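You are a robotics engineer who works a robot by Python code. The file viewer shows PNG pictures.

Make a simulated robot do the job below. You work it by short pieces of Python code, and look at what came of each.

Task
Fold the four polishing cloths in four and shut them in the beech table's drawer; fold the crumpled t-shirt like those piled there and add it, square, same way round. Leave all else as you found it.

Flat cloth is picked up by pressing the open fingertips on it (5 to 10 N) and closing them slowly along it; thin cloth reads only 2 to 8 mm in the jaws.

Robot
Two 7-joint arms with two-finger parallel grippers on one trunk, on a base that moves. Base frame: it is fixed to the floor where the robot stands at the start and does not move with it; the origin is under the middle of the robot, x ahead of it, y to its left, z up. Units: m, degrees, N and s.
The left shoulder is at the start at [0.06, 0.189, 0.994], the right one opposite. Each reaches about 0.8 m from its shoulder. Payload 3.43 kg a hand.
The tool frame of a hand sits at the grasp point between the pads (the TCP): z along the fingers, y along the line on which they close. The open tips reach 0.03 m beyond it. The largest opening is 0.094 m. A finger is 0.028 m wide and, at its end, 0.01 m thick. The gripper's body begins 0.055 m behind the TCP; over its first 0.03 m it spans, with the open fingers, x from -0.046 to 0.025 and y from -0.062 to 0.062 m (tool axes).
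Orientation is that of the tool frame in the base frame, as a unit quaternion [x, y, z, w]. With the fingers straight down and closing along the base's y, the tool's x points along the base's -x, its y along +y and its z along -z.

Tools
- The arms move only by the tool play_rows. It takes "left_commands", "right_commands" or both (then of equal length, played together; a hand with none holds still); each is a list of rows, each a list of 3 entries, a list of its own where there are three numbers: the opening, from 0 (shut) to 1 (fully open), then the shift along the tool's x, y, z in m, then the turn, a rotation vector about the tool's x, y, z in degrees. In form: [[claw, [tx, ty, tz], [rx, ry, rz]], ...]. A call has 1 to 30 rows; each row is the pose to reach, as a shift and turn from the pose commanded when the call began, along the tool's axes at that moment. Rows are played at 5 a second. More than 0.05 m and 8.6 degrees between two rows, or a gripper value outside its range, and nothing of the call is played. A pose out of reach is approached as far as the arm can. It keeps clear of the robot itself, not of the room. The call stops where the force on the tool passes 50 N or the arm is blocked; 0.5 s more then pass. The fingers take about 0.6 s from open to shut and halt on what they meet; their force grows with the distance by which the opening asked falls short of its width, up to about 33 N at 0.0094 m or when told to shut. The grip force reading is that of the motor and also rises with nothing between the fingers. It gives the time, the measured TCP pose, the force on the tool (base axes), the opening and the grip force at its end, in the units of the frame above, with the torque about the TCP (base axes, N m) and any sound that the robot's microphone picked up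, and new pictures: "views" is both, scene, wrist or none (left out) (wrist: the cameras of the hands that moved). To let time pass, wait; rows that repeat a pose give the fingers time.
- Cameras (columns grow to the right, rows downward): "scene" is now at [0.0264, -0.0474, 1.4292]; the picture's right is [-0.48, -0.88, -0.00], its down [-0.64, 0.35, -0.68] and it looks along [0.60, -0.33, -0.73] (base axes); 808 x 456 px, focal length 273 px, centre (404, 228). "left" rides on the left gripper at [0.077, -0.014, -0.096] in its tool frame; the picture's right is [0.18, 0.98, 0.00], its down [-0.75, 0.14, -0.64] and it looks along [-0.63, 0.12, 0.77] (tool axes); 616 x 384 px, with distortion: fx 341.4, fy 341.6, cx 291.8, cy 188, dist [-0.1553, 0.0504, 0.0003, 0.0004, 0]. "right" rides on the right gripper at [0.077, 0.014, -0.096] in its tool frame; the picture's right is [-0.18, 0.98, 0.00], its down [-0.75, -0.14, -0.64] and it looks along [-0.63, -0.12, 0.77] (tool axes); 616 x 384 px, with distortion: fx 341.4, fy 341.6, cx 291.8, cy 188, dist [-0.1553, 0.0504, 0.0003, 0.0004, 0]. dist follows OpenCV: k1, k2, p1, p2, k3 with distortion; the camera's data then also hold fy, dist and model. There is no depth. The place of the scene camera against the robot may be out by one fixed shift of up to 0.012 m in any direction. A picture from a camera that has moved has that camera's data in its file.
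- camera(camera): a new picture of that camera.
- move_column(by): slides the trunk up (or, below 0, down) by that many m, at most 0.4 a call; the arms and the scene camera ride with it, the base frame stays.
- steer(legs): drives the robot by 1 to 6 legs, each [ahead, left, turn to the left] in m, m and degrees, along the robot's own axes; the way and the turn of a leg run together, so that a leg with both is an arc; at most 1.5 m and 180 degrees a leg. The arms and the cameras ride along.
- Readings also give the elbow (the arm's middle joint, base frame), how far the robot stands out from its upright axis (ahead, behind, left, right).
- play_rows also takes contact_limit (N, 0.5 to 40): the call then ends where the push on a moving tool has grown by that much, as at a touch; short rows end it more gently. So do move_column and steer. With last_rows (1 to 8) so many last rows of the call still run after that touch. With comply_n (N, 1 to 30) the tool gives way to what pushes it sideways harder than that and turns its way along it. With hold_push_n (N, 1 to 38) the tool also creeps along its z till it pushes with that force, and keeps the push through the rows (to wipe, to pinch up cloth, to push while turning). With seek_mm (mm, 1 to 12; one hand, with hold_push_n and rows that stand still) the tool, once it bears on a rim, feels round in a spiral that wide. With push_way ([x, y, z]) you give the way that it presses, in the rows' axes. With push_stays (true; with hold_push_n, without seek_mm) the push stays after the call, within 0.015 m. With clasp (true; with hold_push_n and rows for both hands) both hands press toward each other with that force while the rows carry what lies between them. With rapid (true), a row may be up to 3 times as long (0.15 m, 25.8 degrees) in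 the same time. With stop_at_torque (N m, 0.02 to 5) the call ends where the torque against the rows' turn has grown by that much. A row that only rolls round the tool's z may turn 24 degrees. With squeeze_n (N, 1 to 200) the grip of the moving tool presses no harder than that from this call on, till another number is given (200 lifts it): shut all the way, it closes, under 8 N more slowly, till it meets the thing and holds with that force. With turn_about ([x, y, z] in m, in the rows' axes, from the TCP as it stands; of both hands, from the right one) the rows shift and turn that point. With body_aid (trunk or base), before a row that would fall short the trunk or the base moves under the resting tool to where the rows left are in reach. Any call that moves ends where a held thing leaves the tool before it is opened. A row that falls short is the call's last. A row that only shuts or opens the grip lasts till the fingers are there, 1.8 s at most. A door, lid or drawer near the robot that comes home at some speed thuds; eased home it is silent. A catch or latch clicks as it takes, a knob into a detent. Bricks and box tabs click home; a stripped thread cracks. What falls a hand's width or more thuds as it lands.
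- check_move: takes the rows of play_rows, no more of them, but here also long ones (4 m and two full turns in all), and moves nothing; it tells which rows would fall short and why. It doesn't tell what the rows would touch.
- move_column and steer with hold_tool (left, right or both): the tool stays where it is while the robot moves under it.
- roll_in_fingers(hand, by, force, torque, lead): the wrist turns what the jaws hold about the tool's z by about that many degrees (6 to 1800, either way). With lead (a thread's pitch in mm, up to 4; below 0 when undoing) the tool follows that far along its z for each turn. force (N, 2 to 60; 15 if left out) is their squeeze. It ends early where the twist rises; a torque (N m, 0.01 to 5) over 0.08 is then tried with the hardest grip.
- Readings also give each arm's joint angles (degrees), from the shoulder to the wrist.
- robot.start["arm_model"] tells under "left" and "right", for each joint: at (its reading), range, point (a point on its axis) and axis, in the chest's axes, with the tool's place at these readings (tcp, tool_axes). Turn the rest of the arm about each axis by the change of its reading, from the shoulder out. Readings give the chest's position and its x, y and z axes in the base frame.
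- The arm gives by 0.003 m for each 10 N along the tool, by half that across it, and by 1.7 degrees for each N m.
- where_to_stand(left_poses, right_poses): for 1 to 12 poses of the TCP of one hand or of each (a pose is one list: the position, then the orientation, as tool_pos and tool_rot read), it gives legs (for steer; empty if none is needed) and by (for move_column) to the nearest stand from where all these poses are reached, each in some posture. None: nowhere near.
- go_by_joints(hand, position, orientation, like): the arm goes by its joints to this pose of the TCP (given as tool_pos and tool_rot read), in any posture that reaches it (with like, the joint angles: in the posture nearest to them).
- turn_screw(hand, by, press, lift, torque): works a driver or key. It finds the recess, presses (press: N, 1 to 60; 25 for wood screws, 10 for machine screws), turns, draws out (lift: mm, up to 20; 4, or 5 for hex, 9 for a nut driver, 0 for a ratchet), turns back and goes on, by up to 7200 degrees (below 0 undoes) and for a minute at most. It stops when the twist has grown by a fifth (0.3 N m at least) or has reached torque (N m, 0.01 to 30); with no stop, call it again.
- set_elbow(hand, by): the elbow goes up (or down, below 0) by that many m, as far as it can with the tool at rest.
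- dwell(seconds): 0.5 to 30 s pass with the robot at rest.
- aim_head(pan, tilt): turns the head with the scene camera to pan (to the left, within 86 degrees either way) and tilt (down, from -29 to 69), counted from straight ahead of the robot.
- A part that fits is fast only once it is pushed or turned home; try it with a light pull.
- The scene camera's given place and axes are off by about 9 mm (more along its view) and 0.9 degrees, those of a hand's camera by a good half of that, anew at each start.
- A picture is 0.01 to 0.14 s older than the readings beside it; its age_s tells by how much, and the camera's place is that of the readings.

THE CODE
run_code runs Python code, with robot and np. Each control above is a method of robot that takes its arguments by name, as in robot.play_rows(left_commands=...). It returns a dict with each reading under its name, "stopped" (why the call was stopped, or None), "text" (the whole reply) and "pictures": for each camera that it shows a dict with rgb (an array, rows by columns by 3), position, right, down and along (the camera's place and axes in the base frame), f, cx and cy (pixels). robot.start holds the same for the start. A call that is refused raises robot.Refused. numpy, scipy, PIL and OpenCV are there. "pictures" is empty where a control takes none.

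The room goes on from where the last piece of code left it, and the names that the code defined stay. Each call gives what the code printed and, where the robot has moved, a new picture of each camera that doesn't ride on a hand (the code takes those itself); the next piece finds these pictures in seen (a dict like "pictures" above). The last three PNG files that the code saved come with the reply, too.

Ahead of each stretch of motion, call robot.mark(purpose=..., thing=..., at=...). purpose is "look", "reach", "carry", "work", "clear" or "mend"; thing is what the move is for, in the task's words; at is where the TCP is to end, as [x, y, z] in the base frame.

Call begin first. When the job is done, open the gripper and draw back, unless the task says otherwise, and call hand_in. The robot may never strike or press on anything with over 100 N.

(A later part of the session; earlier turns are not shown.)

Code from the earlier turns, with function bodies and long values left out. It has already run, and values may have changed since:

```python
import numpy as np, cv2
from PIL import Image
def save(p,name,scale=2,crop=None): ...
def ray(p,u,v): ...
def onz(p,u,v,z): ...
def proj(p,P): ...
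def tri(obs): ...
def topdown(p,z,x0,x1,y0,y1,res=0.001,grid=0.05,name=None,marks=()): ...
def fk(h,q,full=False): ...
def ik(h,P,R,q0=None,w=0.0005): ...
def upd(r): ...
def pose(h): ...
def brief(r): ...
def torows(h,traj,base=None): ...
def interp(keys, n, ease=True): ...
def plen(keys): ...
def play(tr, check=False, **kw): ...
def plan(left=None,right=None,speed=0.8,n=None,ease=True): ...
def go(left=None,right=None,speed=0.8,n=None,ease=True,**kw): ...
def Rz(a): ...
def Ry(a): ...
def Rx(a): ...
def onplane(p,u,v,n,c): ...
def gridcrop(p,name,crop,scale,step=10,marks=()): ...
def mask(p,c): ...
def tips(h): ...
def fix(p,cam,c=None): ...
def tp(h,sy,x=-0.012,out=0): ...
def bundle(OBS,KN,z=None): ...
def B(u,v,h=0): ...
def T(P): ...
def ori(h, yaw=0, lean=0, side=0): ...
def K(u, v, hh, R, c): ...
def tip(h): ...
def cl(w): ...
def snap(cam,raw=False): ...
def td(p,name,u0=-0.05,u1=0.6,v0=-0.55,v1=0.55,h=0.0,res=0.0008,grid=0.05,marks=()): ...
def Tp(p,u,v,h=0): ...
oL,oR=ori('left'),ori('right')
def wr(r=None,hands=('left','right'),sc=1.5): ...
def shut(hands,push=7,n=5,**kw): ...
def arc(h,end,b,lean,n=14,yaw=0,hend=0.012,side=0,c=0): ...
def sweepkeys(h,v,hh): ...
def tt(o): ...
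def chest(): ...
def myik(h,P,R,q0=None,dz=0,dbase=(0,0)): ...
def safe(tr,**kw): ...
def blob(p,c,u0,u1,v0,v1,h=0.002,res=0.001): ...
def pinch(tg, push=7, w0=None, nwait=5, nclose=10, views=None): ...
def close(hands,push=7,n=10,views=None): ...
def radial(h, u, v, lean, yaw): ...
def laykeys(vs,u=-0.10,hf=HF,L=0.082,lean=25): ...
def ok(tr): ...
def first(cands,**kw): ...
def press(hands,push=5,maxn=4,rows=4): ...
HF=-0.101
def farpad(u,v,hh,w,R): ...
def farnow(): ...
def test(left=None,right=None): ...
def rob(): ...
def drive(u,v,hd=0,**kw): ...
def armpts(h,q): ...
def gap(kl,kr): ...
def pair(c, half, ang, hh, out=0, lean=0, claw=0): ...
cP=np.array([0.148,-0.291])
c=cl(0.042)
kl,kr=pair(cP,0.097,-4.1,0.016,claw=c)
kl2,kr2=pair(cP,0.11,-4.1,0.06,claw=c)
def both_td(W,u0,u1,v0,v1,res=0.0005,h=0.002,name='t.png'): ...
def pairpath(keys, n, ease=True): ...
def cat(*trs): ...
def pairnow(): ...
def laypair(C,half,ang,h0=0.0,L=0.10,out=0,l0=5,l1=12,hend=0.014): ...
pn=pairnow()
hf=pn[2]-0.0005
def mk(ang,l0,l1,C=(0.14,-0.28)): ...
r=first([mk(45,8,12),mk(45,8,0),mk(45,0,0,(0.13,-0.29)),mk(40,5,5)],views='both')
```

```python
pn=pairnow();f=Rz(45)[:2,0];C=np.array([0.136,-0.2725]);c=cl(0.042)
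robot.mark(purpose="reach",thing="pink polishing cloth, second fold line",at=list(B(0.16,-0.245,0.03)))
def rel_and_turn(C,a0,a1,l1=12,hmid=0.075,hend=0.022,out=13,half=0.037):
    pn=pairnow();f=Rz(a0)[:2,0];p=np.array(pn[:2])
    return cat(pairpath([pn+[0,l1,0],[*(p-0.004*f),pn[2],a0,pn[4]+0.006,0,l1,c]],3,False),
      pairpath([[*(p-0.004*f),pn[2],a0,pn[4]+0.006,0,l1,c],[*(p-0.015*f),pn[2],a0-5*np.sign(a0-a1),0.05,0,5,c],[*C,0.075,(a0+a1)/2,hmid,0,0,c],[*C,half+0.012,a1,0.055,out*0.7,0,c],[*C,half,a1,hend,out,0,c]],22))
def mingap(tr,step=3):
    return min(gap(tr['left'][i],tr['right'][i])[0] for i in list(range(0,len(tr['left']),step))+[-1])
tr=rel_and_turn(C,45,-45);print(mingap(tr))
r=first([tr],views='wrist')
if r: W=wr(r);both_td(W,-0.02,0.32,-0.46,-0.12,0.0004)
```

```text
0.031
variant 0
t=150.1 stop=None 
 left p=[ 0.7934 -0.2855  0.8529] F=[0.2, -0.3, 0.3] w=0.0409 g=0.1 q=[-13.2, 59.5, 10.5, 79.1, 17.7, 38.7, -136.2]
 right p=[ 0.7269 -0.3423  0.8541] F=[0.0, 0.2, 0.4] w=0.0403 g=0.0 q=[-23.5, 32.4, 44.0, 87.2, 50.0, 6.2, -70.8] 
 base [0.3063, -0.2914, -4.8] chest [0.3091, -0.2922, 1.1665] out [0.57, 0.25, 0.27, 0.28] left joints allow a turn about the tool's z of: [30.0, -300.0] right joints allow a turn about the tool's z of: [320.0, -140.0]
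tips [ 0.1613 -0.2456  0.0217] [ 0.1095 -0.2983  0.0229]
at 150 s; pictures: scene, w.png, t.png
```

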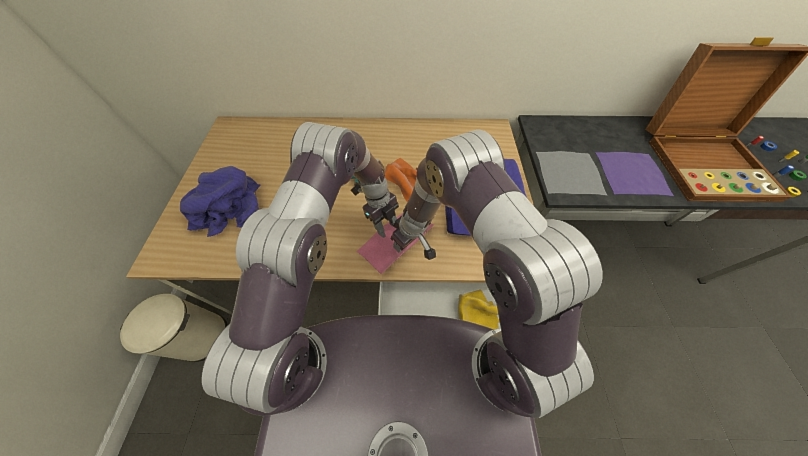

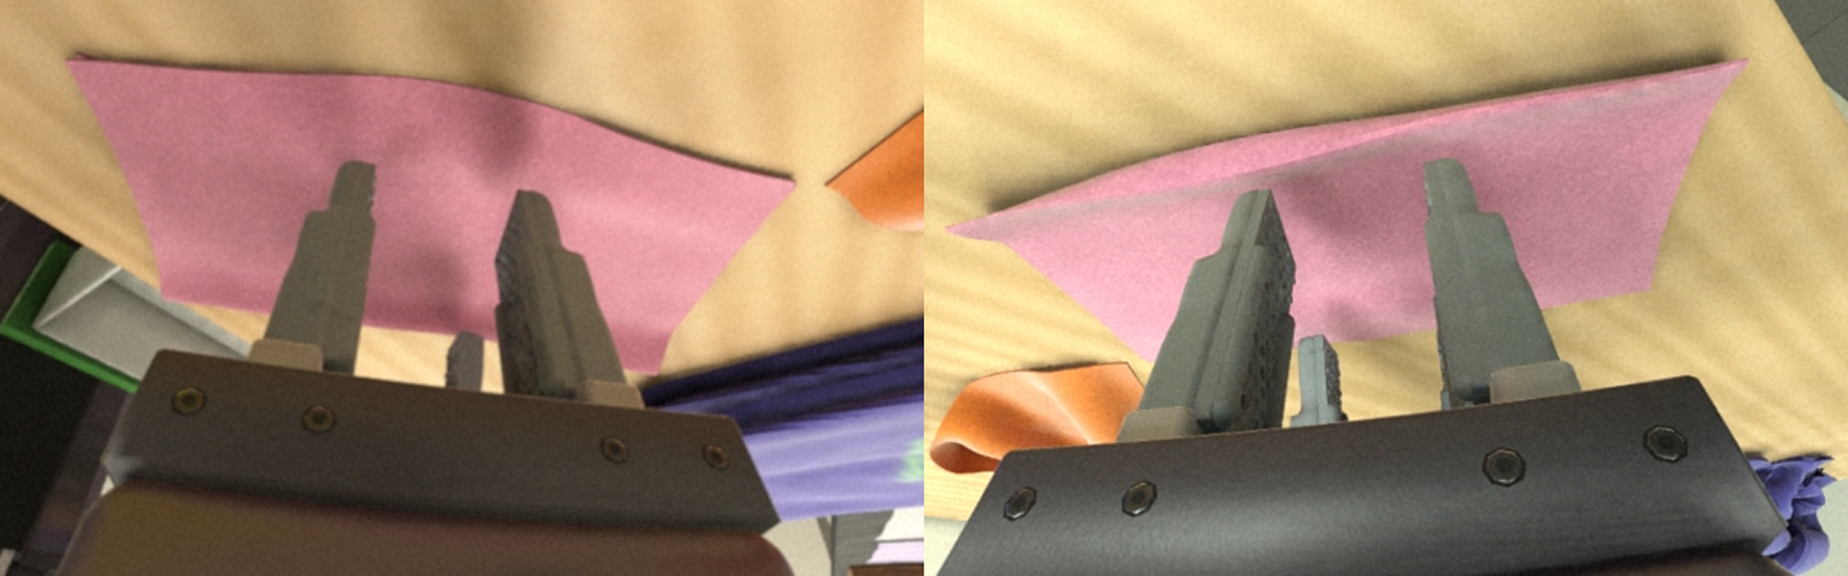

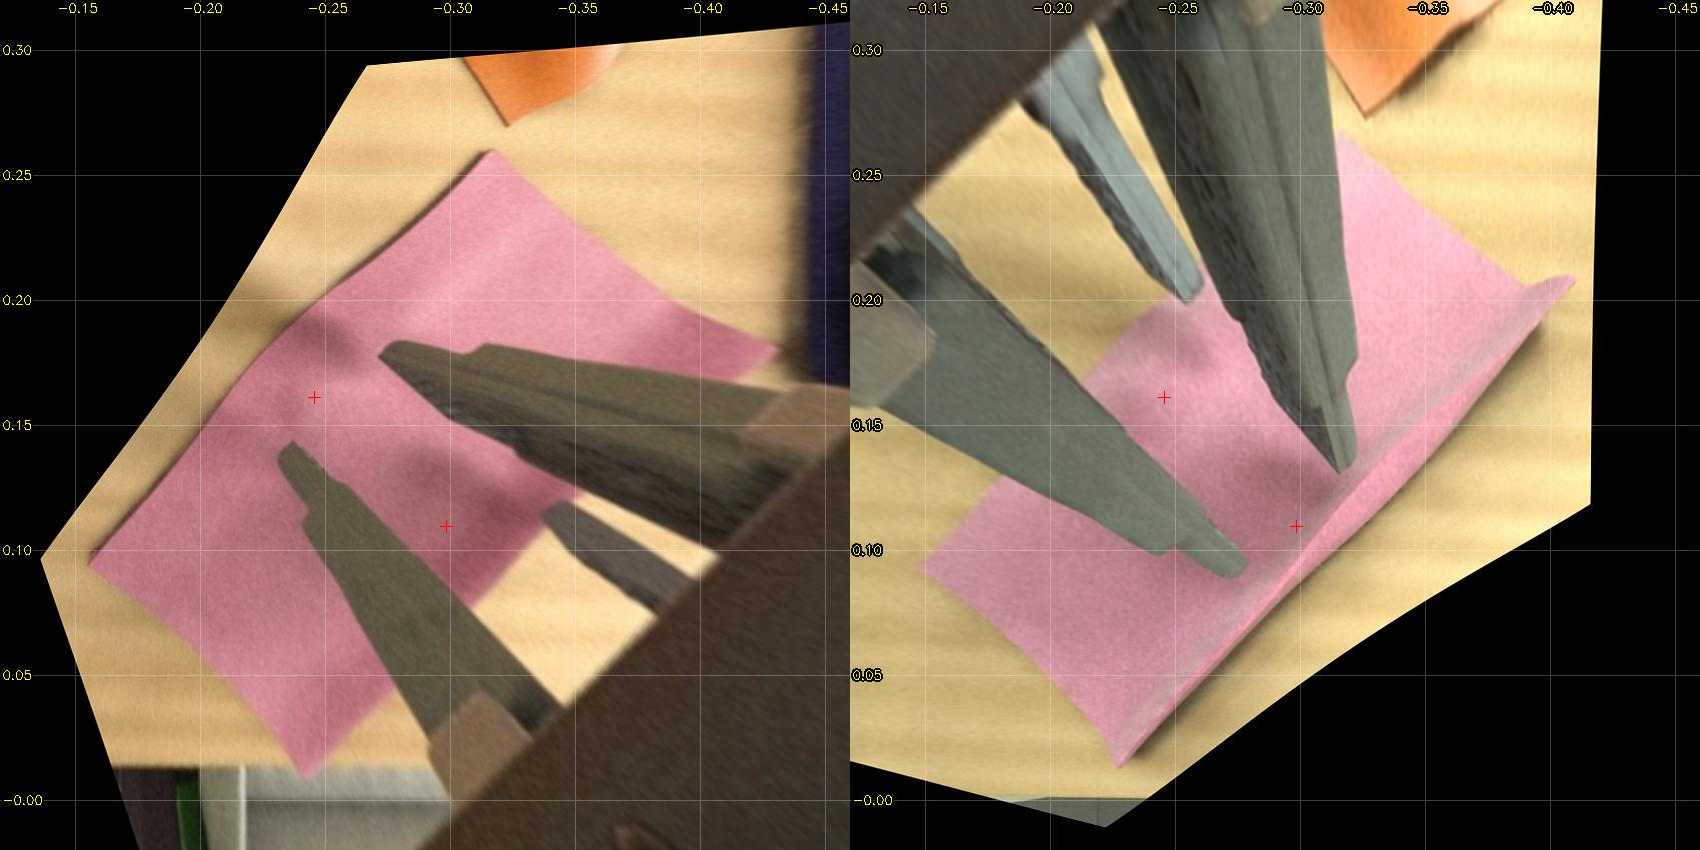

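```python
kl,kr=pair((0.1435,-0.270),0.0368,-45,0.007,13,0,c)
r=pinch({'left':(0.1695,-0.244,0.008,kl[1]),'right':(0.1175,-0.296,0.008,kr[1])},nclose=4,views='wrist')
W=wr(r);print(tip('left'),tip('right'))
```

```text
pressed {'left': (array([ 0.1695, -0.2448,  0.005 ]), [-1.8, 0.0, 8.0]), 'right': (array([ 0.1182, -0.2952,  0.0039]), [0.0, 0.0, 7.8])}
t=163.7 stop=None 
 left p=[ 0.8018 -0.2857  0.8363] F=[-1.0, -0.3, 6.9] w=0.0046 g=9.2 q=[-12.9, 63.7, 9.9, 74.7, 17.4, 40.0, -136.2]
 right p=[ 0.7367 -0.3395  0.8352] F=[1.4, -0.8, 7.2] w=0.0079 g=26.0 q=[-23.5, 37.3, 43.1, 83.1, 49.1, 6.1, -70.2] 
 base [0.3064, -0.2914, -4.8] chest [0.3081, -0.2922, 1.1666] out [0.57, 0.25, 0.27, 0.28] left joints allow a turn about the tool's z of: [30.0, -300.0] right joints allow a turn about the tool's z of: [320.0, -140.0]
[ 0.1695 -0.2451  0.0051] [ 0.119  -0.2948  0.004 ]
at 164 s; pictures: scene, w.png
```

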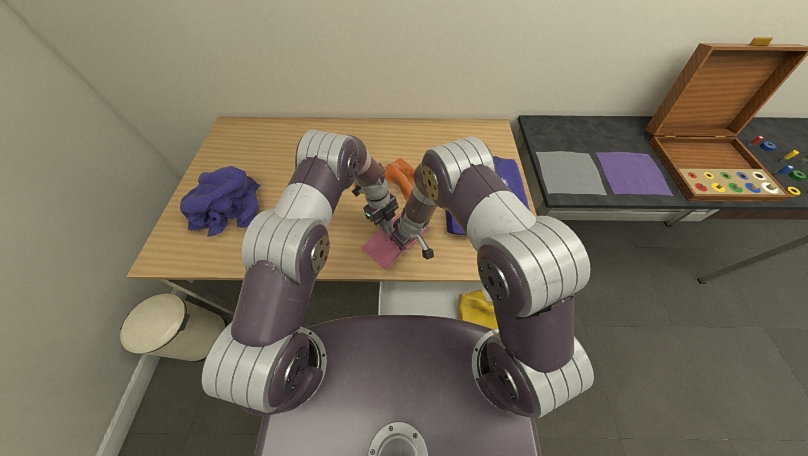

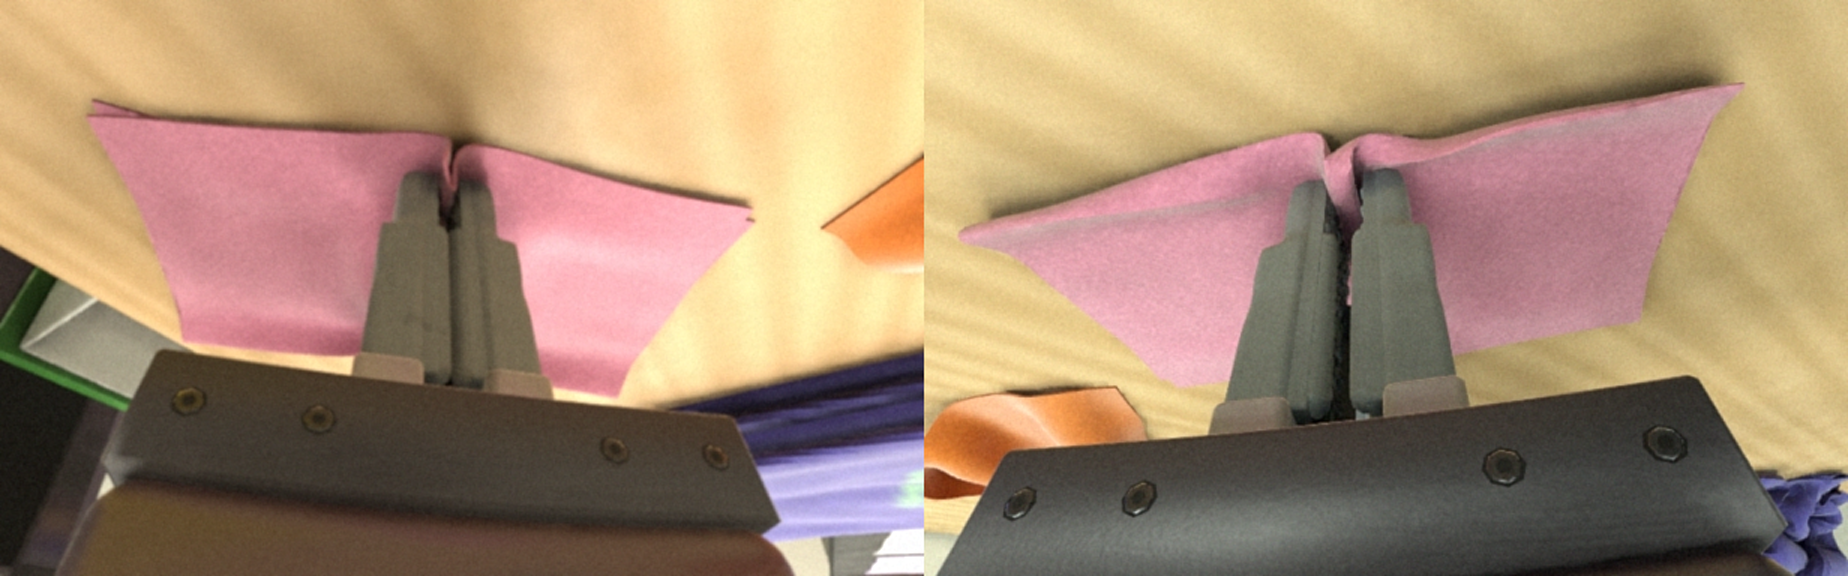

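```python
pn=pairnow();print(pn);hf=pn[2]+0.0005
robot.mark(purpose="carry",thing="pink polishing cloth to the drawer",at=list(B(-0.14,-0.293,-0.057)))
def liftsq(uend=0.09,vend=None):
    pn=pairnow();v=rob()[1] if vend is None else vend
    return pairpath([pn+[13,0,0],[pn[0],pn[1],hf,pn[3],0.06,13,0,0],[pn[0]-0.005,(pn[1]+v)/2,hf,pn[3]*0.7,0.12,13,0,0],[uend,v,hf,0,0.125,13,0,0]],15)
tr=liftsq(0.1);print(mingap(tr))
r=first([tr],views='both')
if r:
    W=wr(r);save(r['pictures']['scene'],'a.png',5,(310,170,500,300))
```

```text
[np.float64(0.1442905564563486), np.float64(-0.26994471520062757), np.float64(0.035419968780519964), np.float64(-45.46935235797434), np.float64(0.004532489173443678)]
0.021
variant 0
t=167.3 stop=None 
 left p=[ 0.7268 -0.2855  0.953 ] F=[-0.1, -1.8, 0.3] w=0.0046 g=9.0 q=[-15.7, 31.0, 16.9, 106.8, 30.5, 24.8, -102.3]
 right p=[ 0.72   -0.3706  0.9531] F=[-0.2, 1.4, 0.0] w=0.0033 g=11.3 q=[-15.6, 25.3, 28.0, 99.2, 29.1, 27.2, -100.0] 
 base [0.3063, -0.2914, -4.8] chest [0.3087, -0.2923, 1.1663] out [0.47, 0.25, 0.27, 0.27] left joints allow a turn about the tool's z of: [70.0, -270.0] right joints allow a turn about the tool's z of: [270.0, -70.0]
tips [ 0.0996 -0.2533  0.1217] [ 0.1    -0.3251  0.1219]
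at 168 s; pictures: scene, w.png, a.png
```

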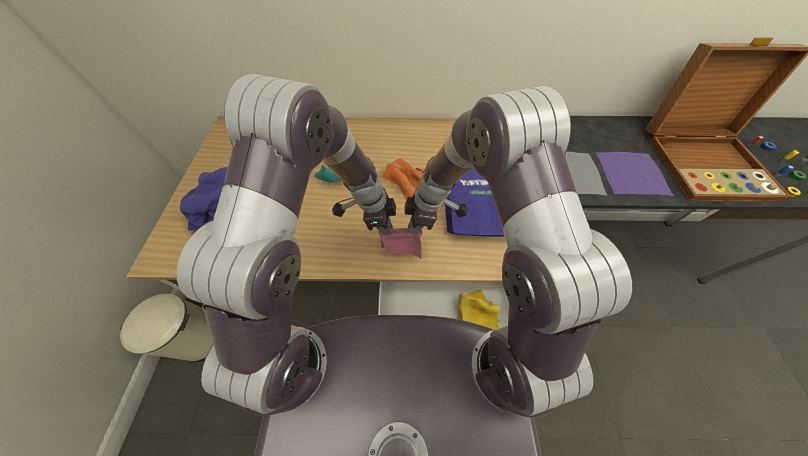

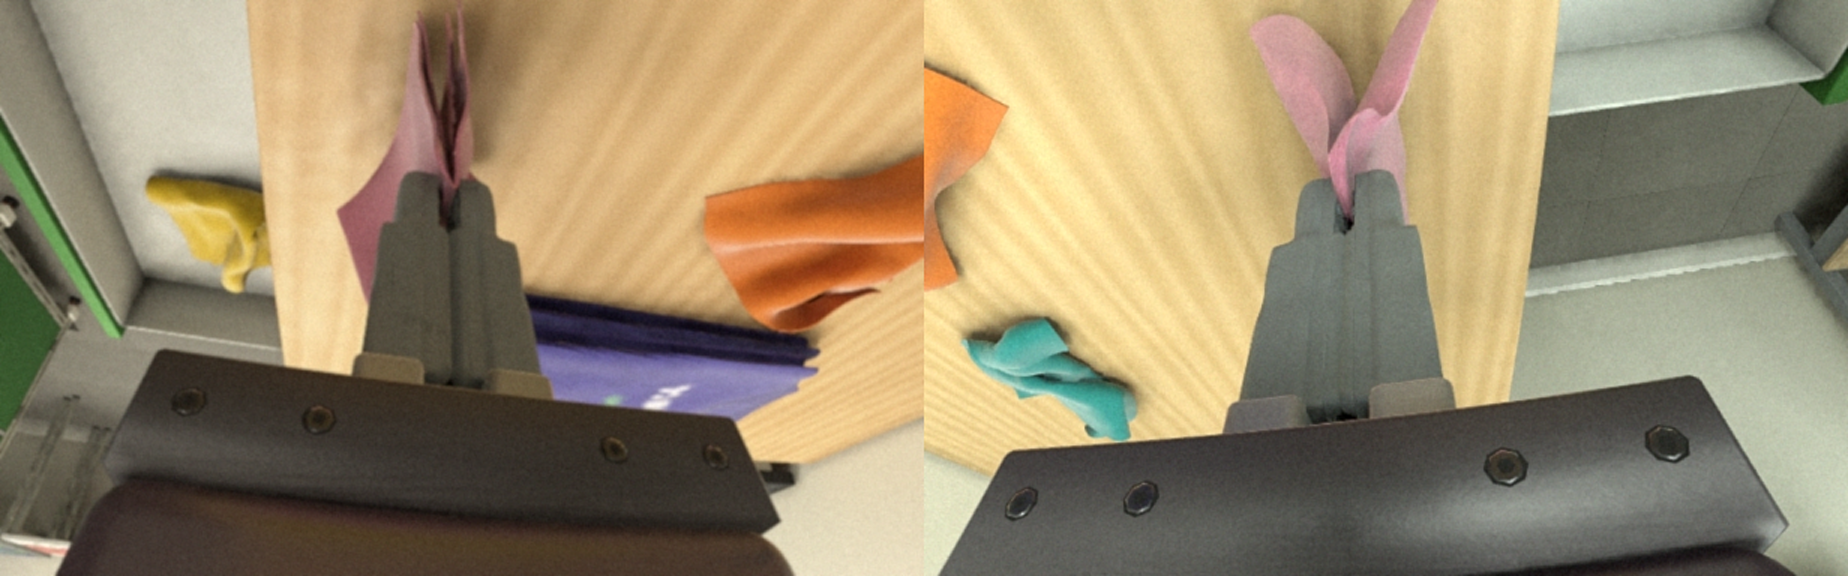

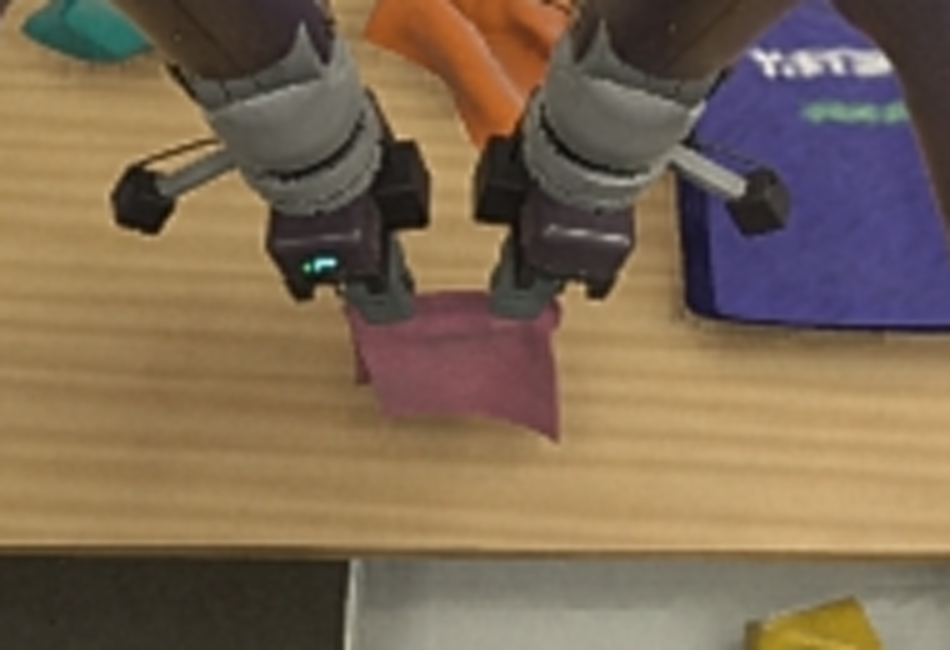

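```python
r=drive(-0.435,-0.33,hold_tool='both');brief(r)
pn=pairnow();print(pn);hf=0.035
def intodrawer(vc,hf,top=0.0,uend=-0.14,lean=0,out=13):
    pn=pairnow()
    ks=[pn+[13,0,0],[0.085,vc,hf,0,0.105,out,0,0],[0.04,vc,hf,0,0.062,out,0,0],[-0.02,vc,hf,0,0.02,out,0,0],[-0.07,vc,hf,0,-0.033+top*0.3,out,lean*.4,0],[-0.10,vc,hf,0,-0.063+top*0.7,out,lean*.7,0],[uend,vc,hf,0,HF+0.017+top,out,lean,0]]
    return pairpath(ks,24)
r=first([intodrawer(-0.33,hf),intodrawer(-0.33,hf,lean=-4),intodrawer(-0.33,hf,lean=5)],views='both')
if r:
    W=wr(r);save(r['pictures']['scene'],'a.png',5,(310,220,520,330))
```

```text
stopped None rob [-0.4367 -0.3308  0.2   ]
t=171.3 stop=None 
 left p=[ 0.727  -0.2853  0.9529] F=[0.1, -0.7, 0.2] w=0.0046 g=9.3 q=[-7.3, 48.1, 8.0, 82.1, 19.2, 41.7, -97.4]
 right p=[ 0.72   -0.3701  0.9534] F=[-0.4, 0.2, -0.2] w=0.0033 g=11.0 q=[-16.6, 47.5, 14.9, 71.5, 18.3, 43.9, -86.5] 
 base [0.1852, -0.3226, -4.8] chest [0.1906, -0.3215, 1.1665] out [0.58, 0.25, 0.27, 0.27]
[np.float64(0.09990950227954498), np.float64(-0.28885930621037775), np.float64(0.03585730523536103), np.float64(0.3178335452365889), np.float64(0.1219050468991554)]
variant 0
t=176.8 stop=None 
 left p=[ 0.485  -0.3061  0.7467] F=[0.0, -1.3, 0.3] w=0.0046 g=9.3 q=[-23.1, 23.6, 91.7, 58.9, 88.1, 12.2, -154.1]
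 right p=[ 0.4774 -0.3892  0.7473] F=[-0.1, 1.3, 0.6] w=0.0033 g=11.5 q=[-23.3, 22.7, 92.8, 58.1, 85.5, 12.0, -151.4] 
 base [0.1852, -0.3226, -4.8] chest [0.189, -0.3214, 1.1655] out [0.34, 0.25, 0.28, 0.28] left joints allow a turn about the tool's z of: [30.0, -360.0] right joints allow a turn about the tool's z of: [360.0, -30.0]
tips [-0.1395 -0.2951 -0.0845] [-0.1397 -0.3649 -0.0839]
at 177 s; pictures: scene, w.png, a.png
```

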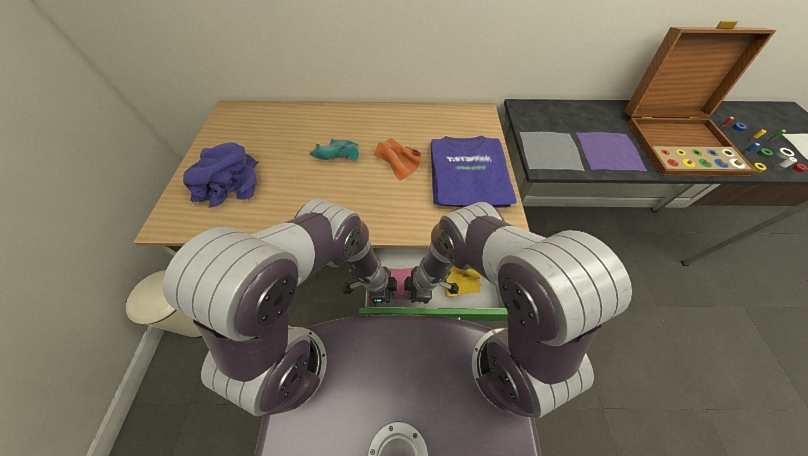

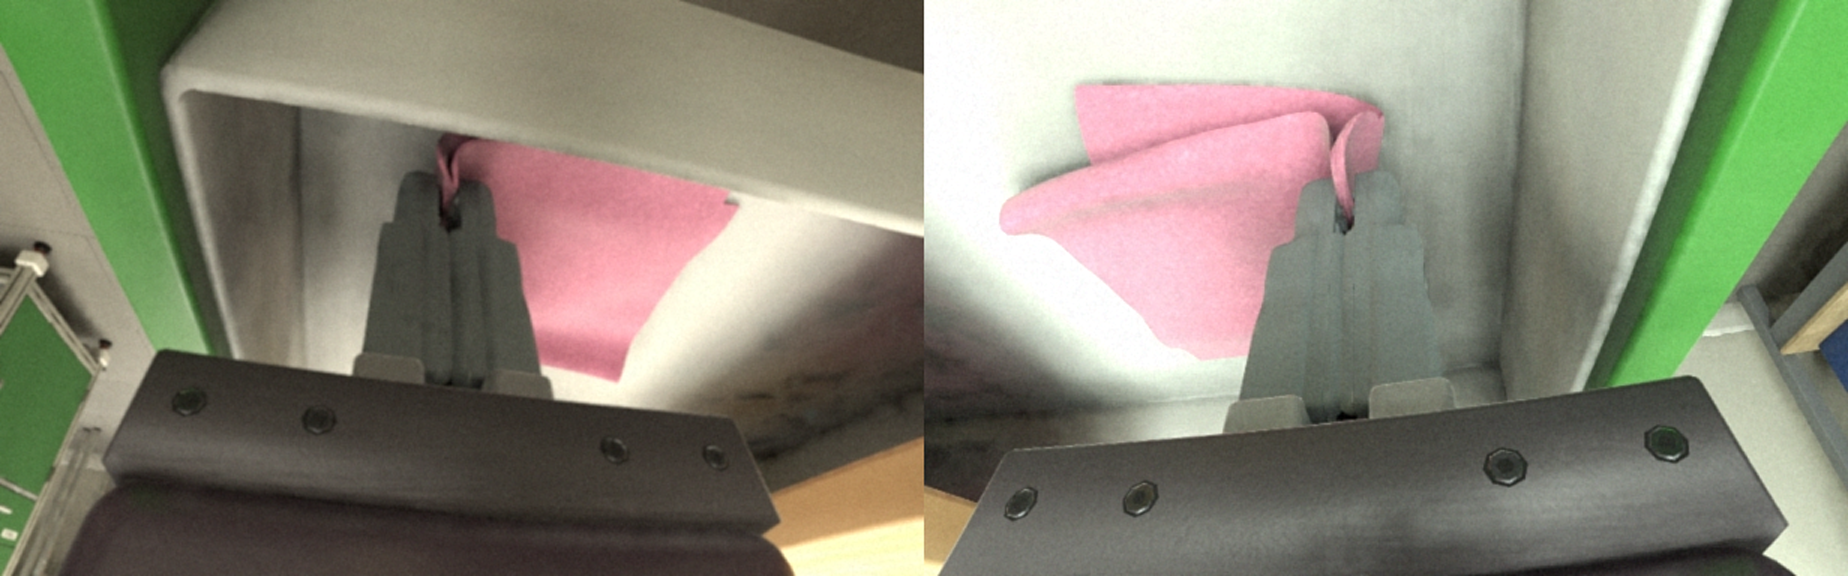

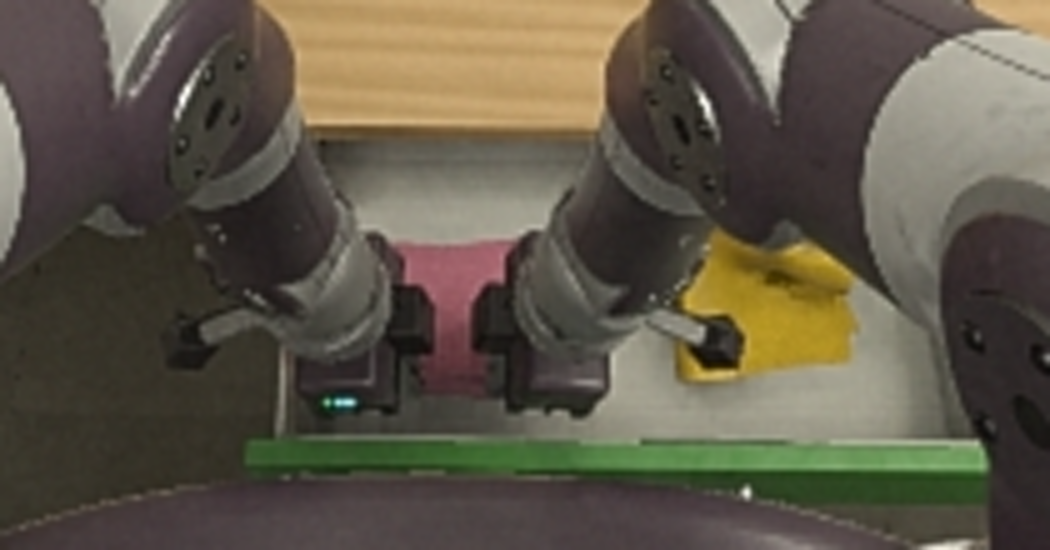

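```python
robot.mark(purpose="clear",thing="pink polishing cloth",at=list(B(-0.08,-0.25,0.08)))
def outofdrawer(nxtL,nxtR):
    pn=pairnow();c=cl(0.026)
    a=pairpath([pn+[13,0,0],[pn[0]-0.002,pn[1],pn[2],0,pn[4]+0.004,13,0,c]],3,False)
    b=pairpath([[pn[0]-0.002,pn[1],pn[2],0,pn[4]+0.004,13,0,c],[pn[0]-0.004,pn[1],pn[2]+0.003,0,pn[4]+0.04,12,0,c]],3,False)
    ks={'left':[b['left'][-1]]+nxtL,'right':[b['right'][-1]]+nxtR}
    n=int(np.ceil(max(plen(k) for k in ks.values())*1.2/0.8))
    return cat(a,b,{h:interp(k,n) for h,k in ks.items()})
c=cl(0.03)
r=first([outofdrawer([K(-0.12,-0.28,0.02,ori('left',0,0,-8),c),K(-0.03,-0.17,0.08,oL,c)],[K(-0.12,-0.39,0.0,ori('right',0,0,8),c),K(-0.08,-0.52,0.02,oR,c)])],views='both')
if r:
    W=wr(r);td(fix(r['pictures']['scene'],'scene'),'t.png',-0.24,0.05,-0.7,-0.18,h=HF+0.005,res=0.0004)
```

```text
variant 0
t=180.1 stop=None 
 left p=[ 0.6038 -0.199   0.9134] F=[-0.3, -0.5, 0.2] w=0.0271 g=0.0 q=[-5.1, 48.5, -9.9, 127.6, -0.8, 13.8, -84.3]
 right p=[ 0.5249 -0.5421  0.8526] F=[-0.4, 0.4, 0.1] w=0.0277 g=0.1 q=[0.2, 41.4, 20.5, 118.3, 45.9, -0.1, -136.2] 
 base [0.1851, -0.3226, -4.8] chest [0.1896, -0.3218, 1.1658] out [0.45, 0.25, 0.27, 0.29] left joints allow a turn about the tool's z of: [90.0, -260.0] right joints allow a turn about the tool's z of: [360.0, -240.0]
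tips [-0.0305 -0.1711  0.0814] [-0.0793 -0.5199  0.0206]
at 180 s; pictures: scene, w.png, t.png
```

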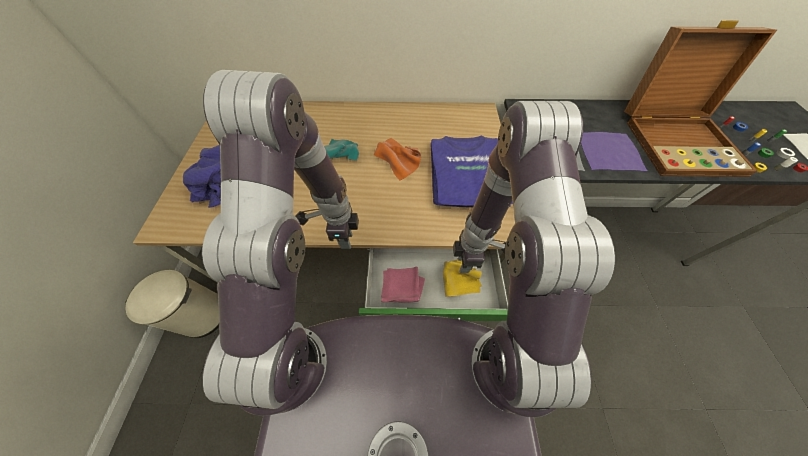

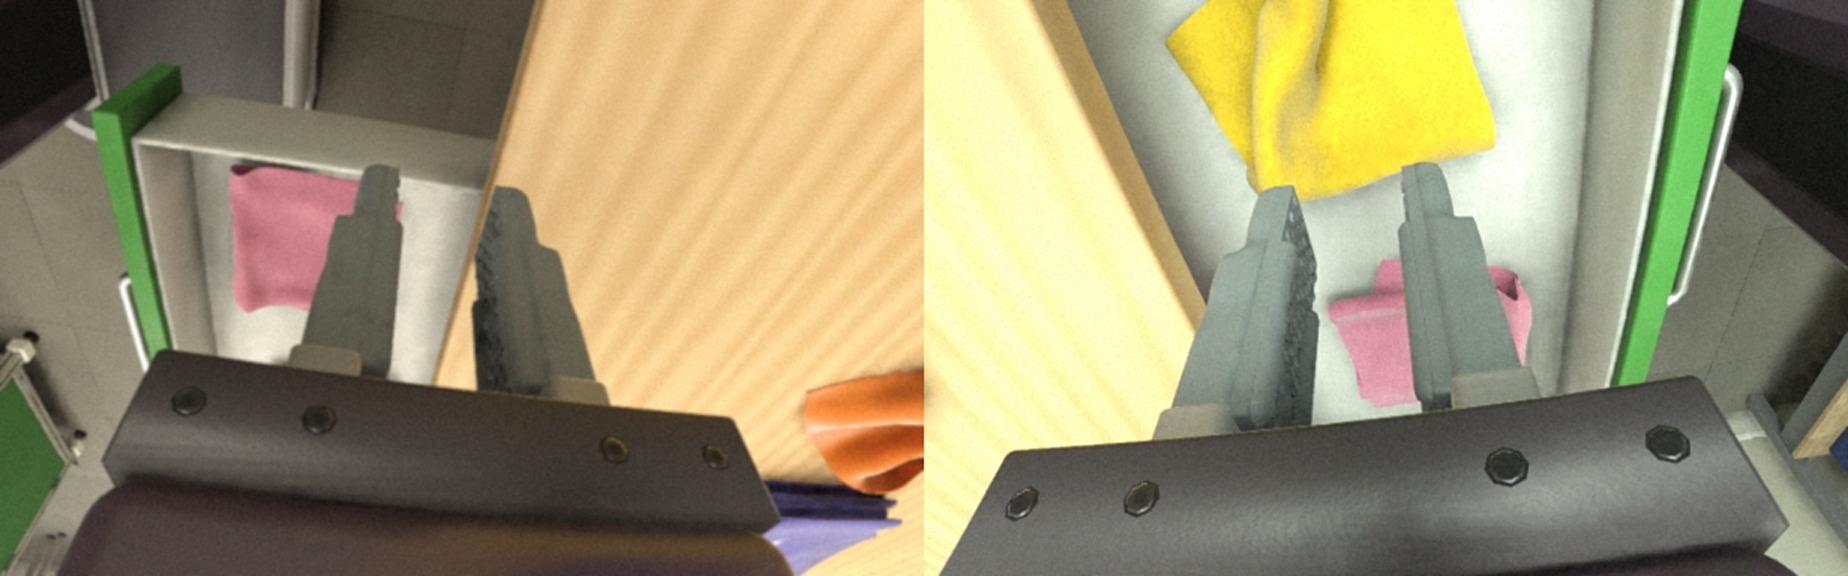

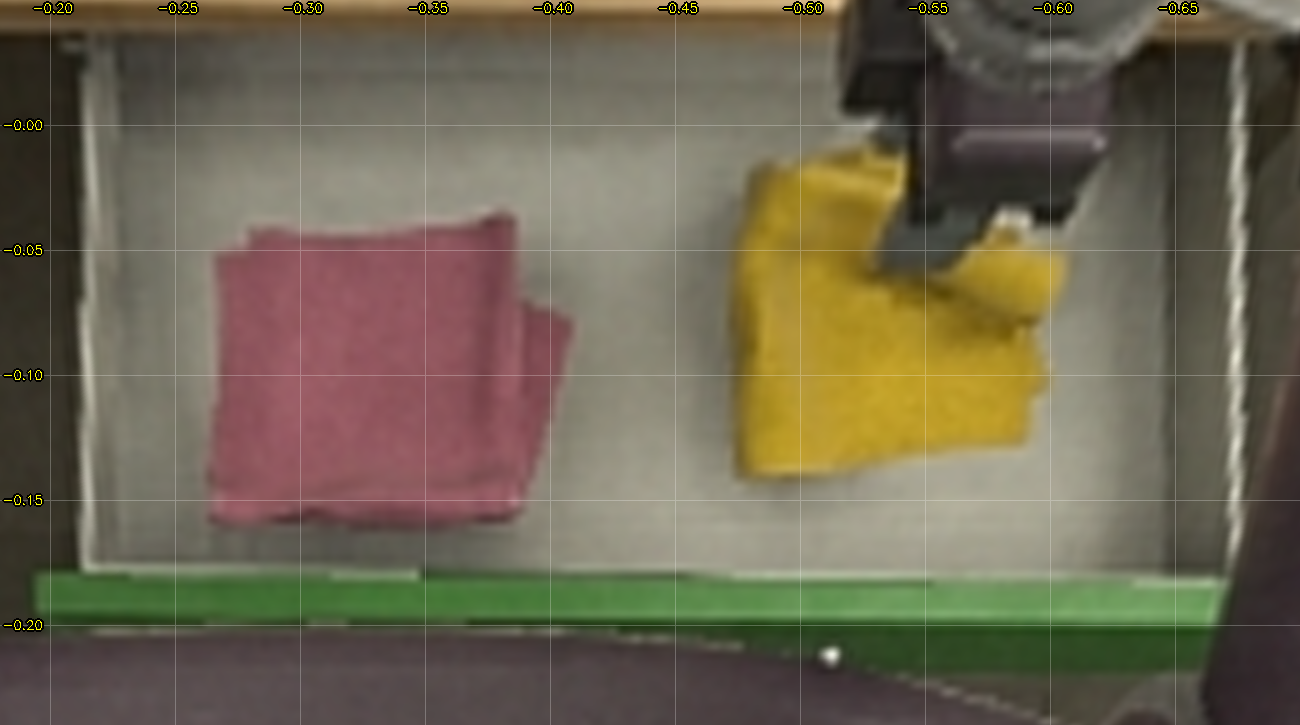

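```python
robot.mark(purpose="mend",thing="yellow polishing cloth, top corner",at=list(B(-0.124,-0.568,-0.07)))
c=cl(0.034);oY=ori('right',-90+5)
r=first([plan(right=[K(-0.11,-0.56,0.0,ori('right',-70),c),K(-0.124,-0.568,-0.03,oY,c),K(-0.124,-0.568,-0.08,oY,c)]),
 plan(right=[K(-0.1,-0.56,0.0,radial('right',-0.1,-0.56,-8,-10),c),K(-0.124,-0.568,-0.01,radial('right',-0.12,-0.56,-8,-85),c),K(-0.124,-0.568,-0.08,oY,c)])],views='wrist')
if r:
    W=wr(r,('right',),2);td(W['right'],'t.png',-0.2,0.02,-0.68,-0.36,h=HF+0.002,res=0.0003,marks=[tip('right')]);
```

```text
variant 0
t=184.4 stop=None 
 left p=[ 0.6041 -0.1994  0.9131] F=[-0.2, -0.4, 0.3] w=0.0271 g=0.1 q=[-5.2, 48.6, -9.9, 127.4, -0.9, 13.8, -84.1]
 right p=[ 0.4772 -0.586   0.7514] F=[-0.2, 0.4, 0.2] w=0.0307 g=0.1 q=[11.1, 28.0, 78.6, 72.9, 76.9, 0.1, -93.1] 
 base [0.1852, -0.3226, -4.8] chest [0.1896, -0.322, 1.1658] out [0.45, 0.25, 0.27, 0.29] right joints allow a turn about the tool's z of: [350.0, -320.0]
tips [-0.0301 -0.1715  0.0811] [-0.1227 -0.5677 -0.0806]
at 184 s; pictures: scene, w.png, t.png
```

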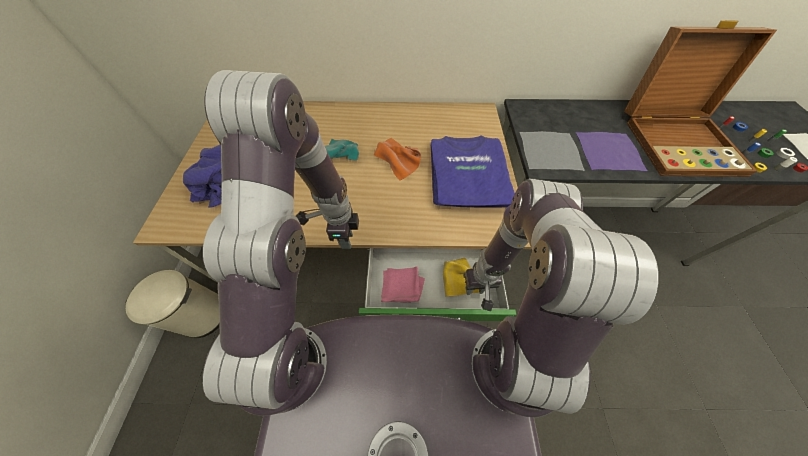

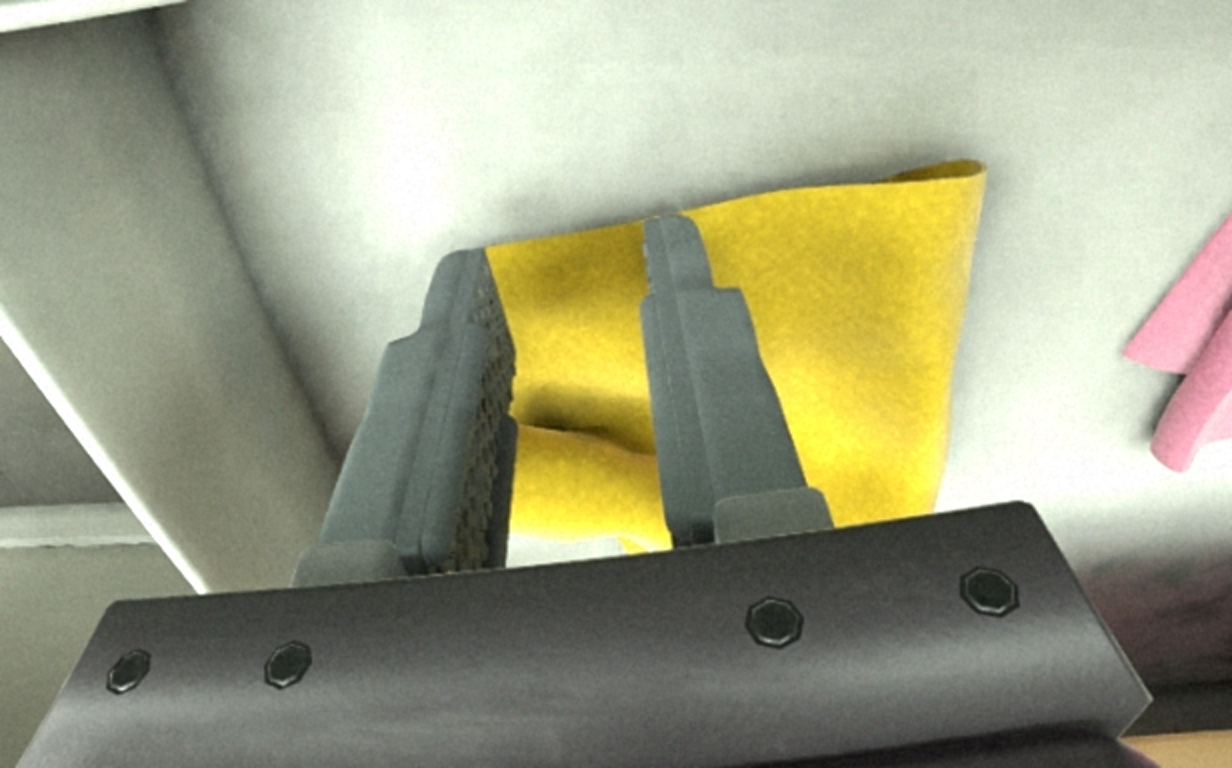

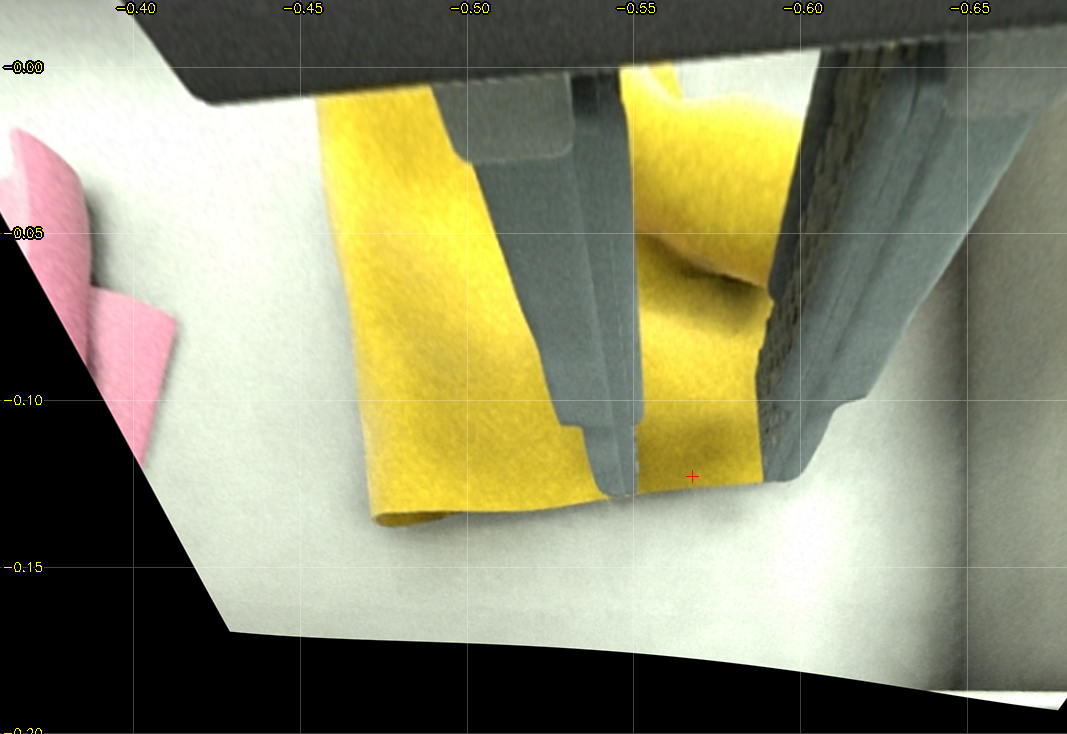

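```python
r=pinch({'right':(-0.1265,-0.569,-0.096,oY)},nclose=5,views='wrist')
W=wr(r,('right',),2)
```

```text
pressed {'right': (array([-0.1268, -0.5688, -0.0998]), [-0.5, 0.1, 6.9])}
t=193.1 stop=None 
 left p=[ 0.6039 -0.199   0.9133] F=[0.0, -0.6, 0.3] w=0.0271 g=0.0 q=[-5.2, 48.6, -9.9, 127.4, -0.9, 13.8, -84.2]
 right p=[ 0.4729 -0.5868  0.7319] F=[-0.6, 0.6, 9.0] w=0.0023 g=33.0 q=[11.5, 31.1, 82.0, 66.6, 75.8, -0.1, -92.4] 
 base [0.1852, -0.3226, -4.8] chest [0.1888, -0.3215, 1.166] out [0.45, 0.25, 0.27, 0.29] right joints allow a turn about the tool's z of: [350.0, -320.0]
at 193 s; pictures: scene, w.png
```

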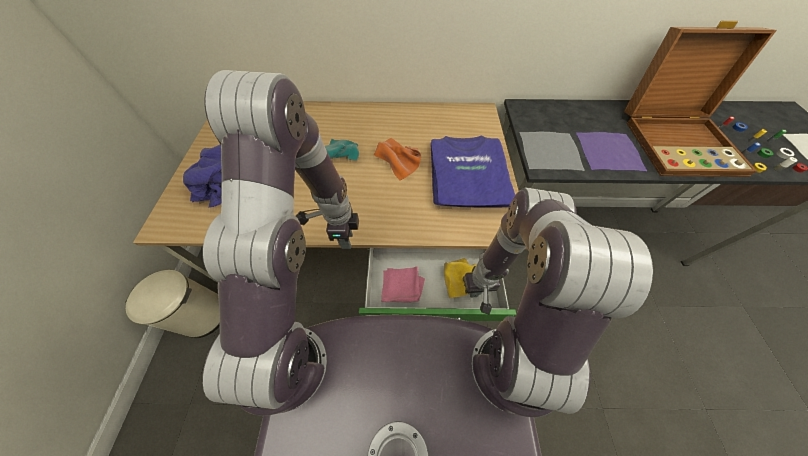

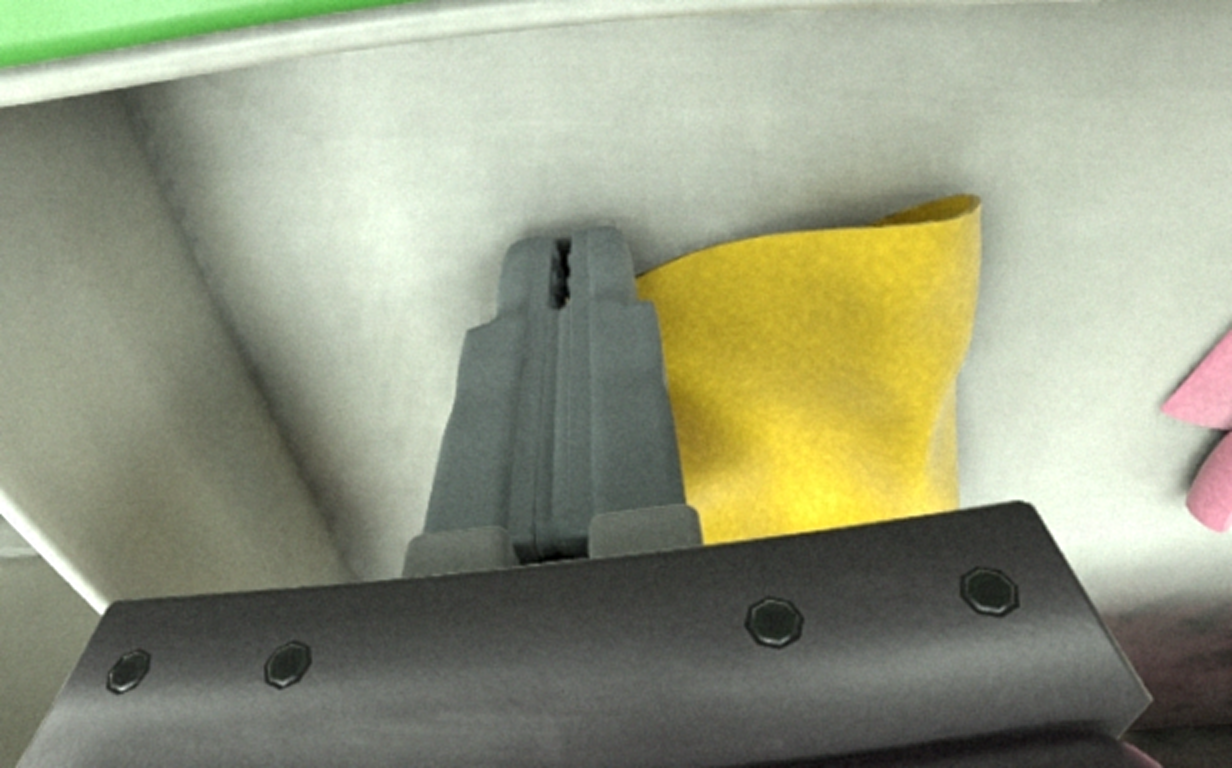

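```python
robot.mark(purpose="mend",thing="yellow polishing cloth, lift to open it",at=list(B(0.03,-0.42,0.37)))
def up(lean,u=0.06,v=-0.42,hh=0.36):
    return plan(right=[K(-0.12,-0.55,0.0,oY,0),K(-0.09,-0.53,0.2,radial('right',-0.09,-0.53,lean*0.5,-90),0),K(u,v,hh,radial('right',u,v,lean,-90),0)],speed=0.7)
r=first([up(45),up(30),up(60),up(15)],views='both')
if r:
    W=wr(r);save(r['pictures']['scene'],'a.png',4,(330,100,580,300))
```

```text
variant 0
t=197.6 stop=None 
 left p=[ 0.604  -0.1991  0.9132] F=[-0.1, -0.6, 0.4] w=0.0271 g=0.1 q=[-5.2, 48.6, -9.9, 127.4, -0.9, 13.8, -84.1]
 right p=[ 0.6547 -0.4591  1.1806] F=[0.0, 0.4, -0.2] w=0.0023 g=32.9 q=[-12.4, 10.7, -13.2, 134.6, 8.4, 3.2, 4.4] 
 base [0.1852, -0.3226, -4.8] chest [0.189, -0.3216, 1.166] out [0.51, 0.25, 0.27, 0.27] right joints allow a turn about the tool's z of: [170.0, -190.0]
tips [-0.0303 -0.1712  0.0812] [ 0.0635 -0.4211  0.3573]
at 198 s; pictures: scene, w.png, a.png
```

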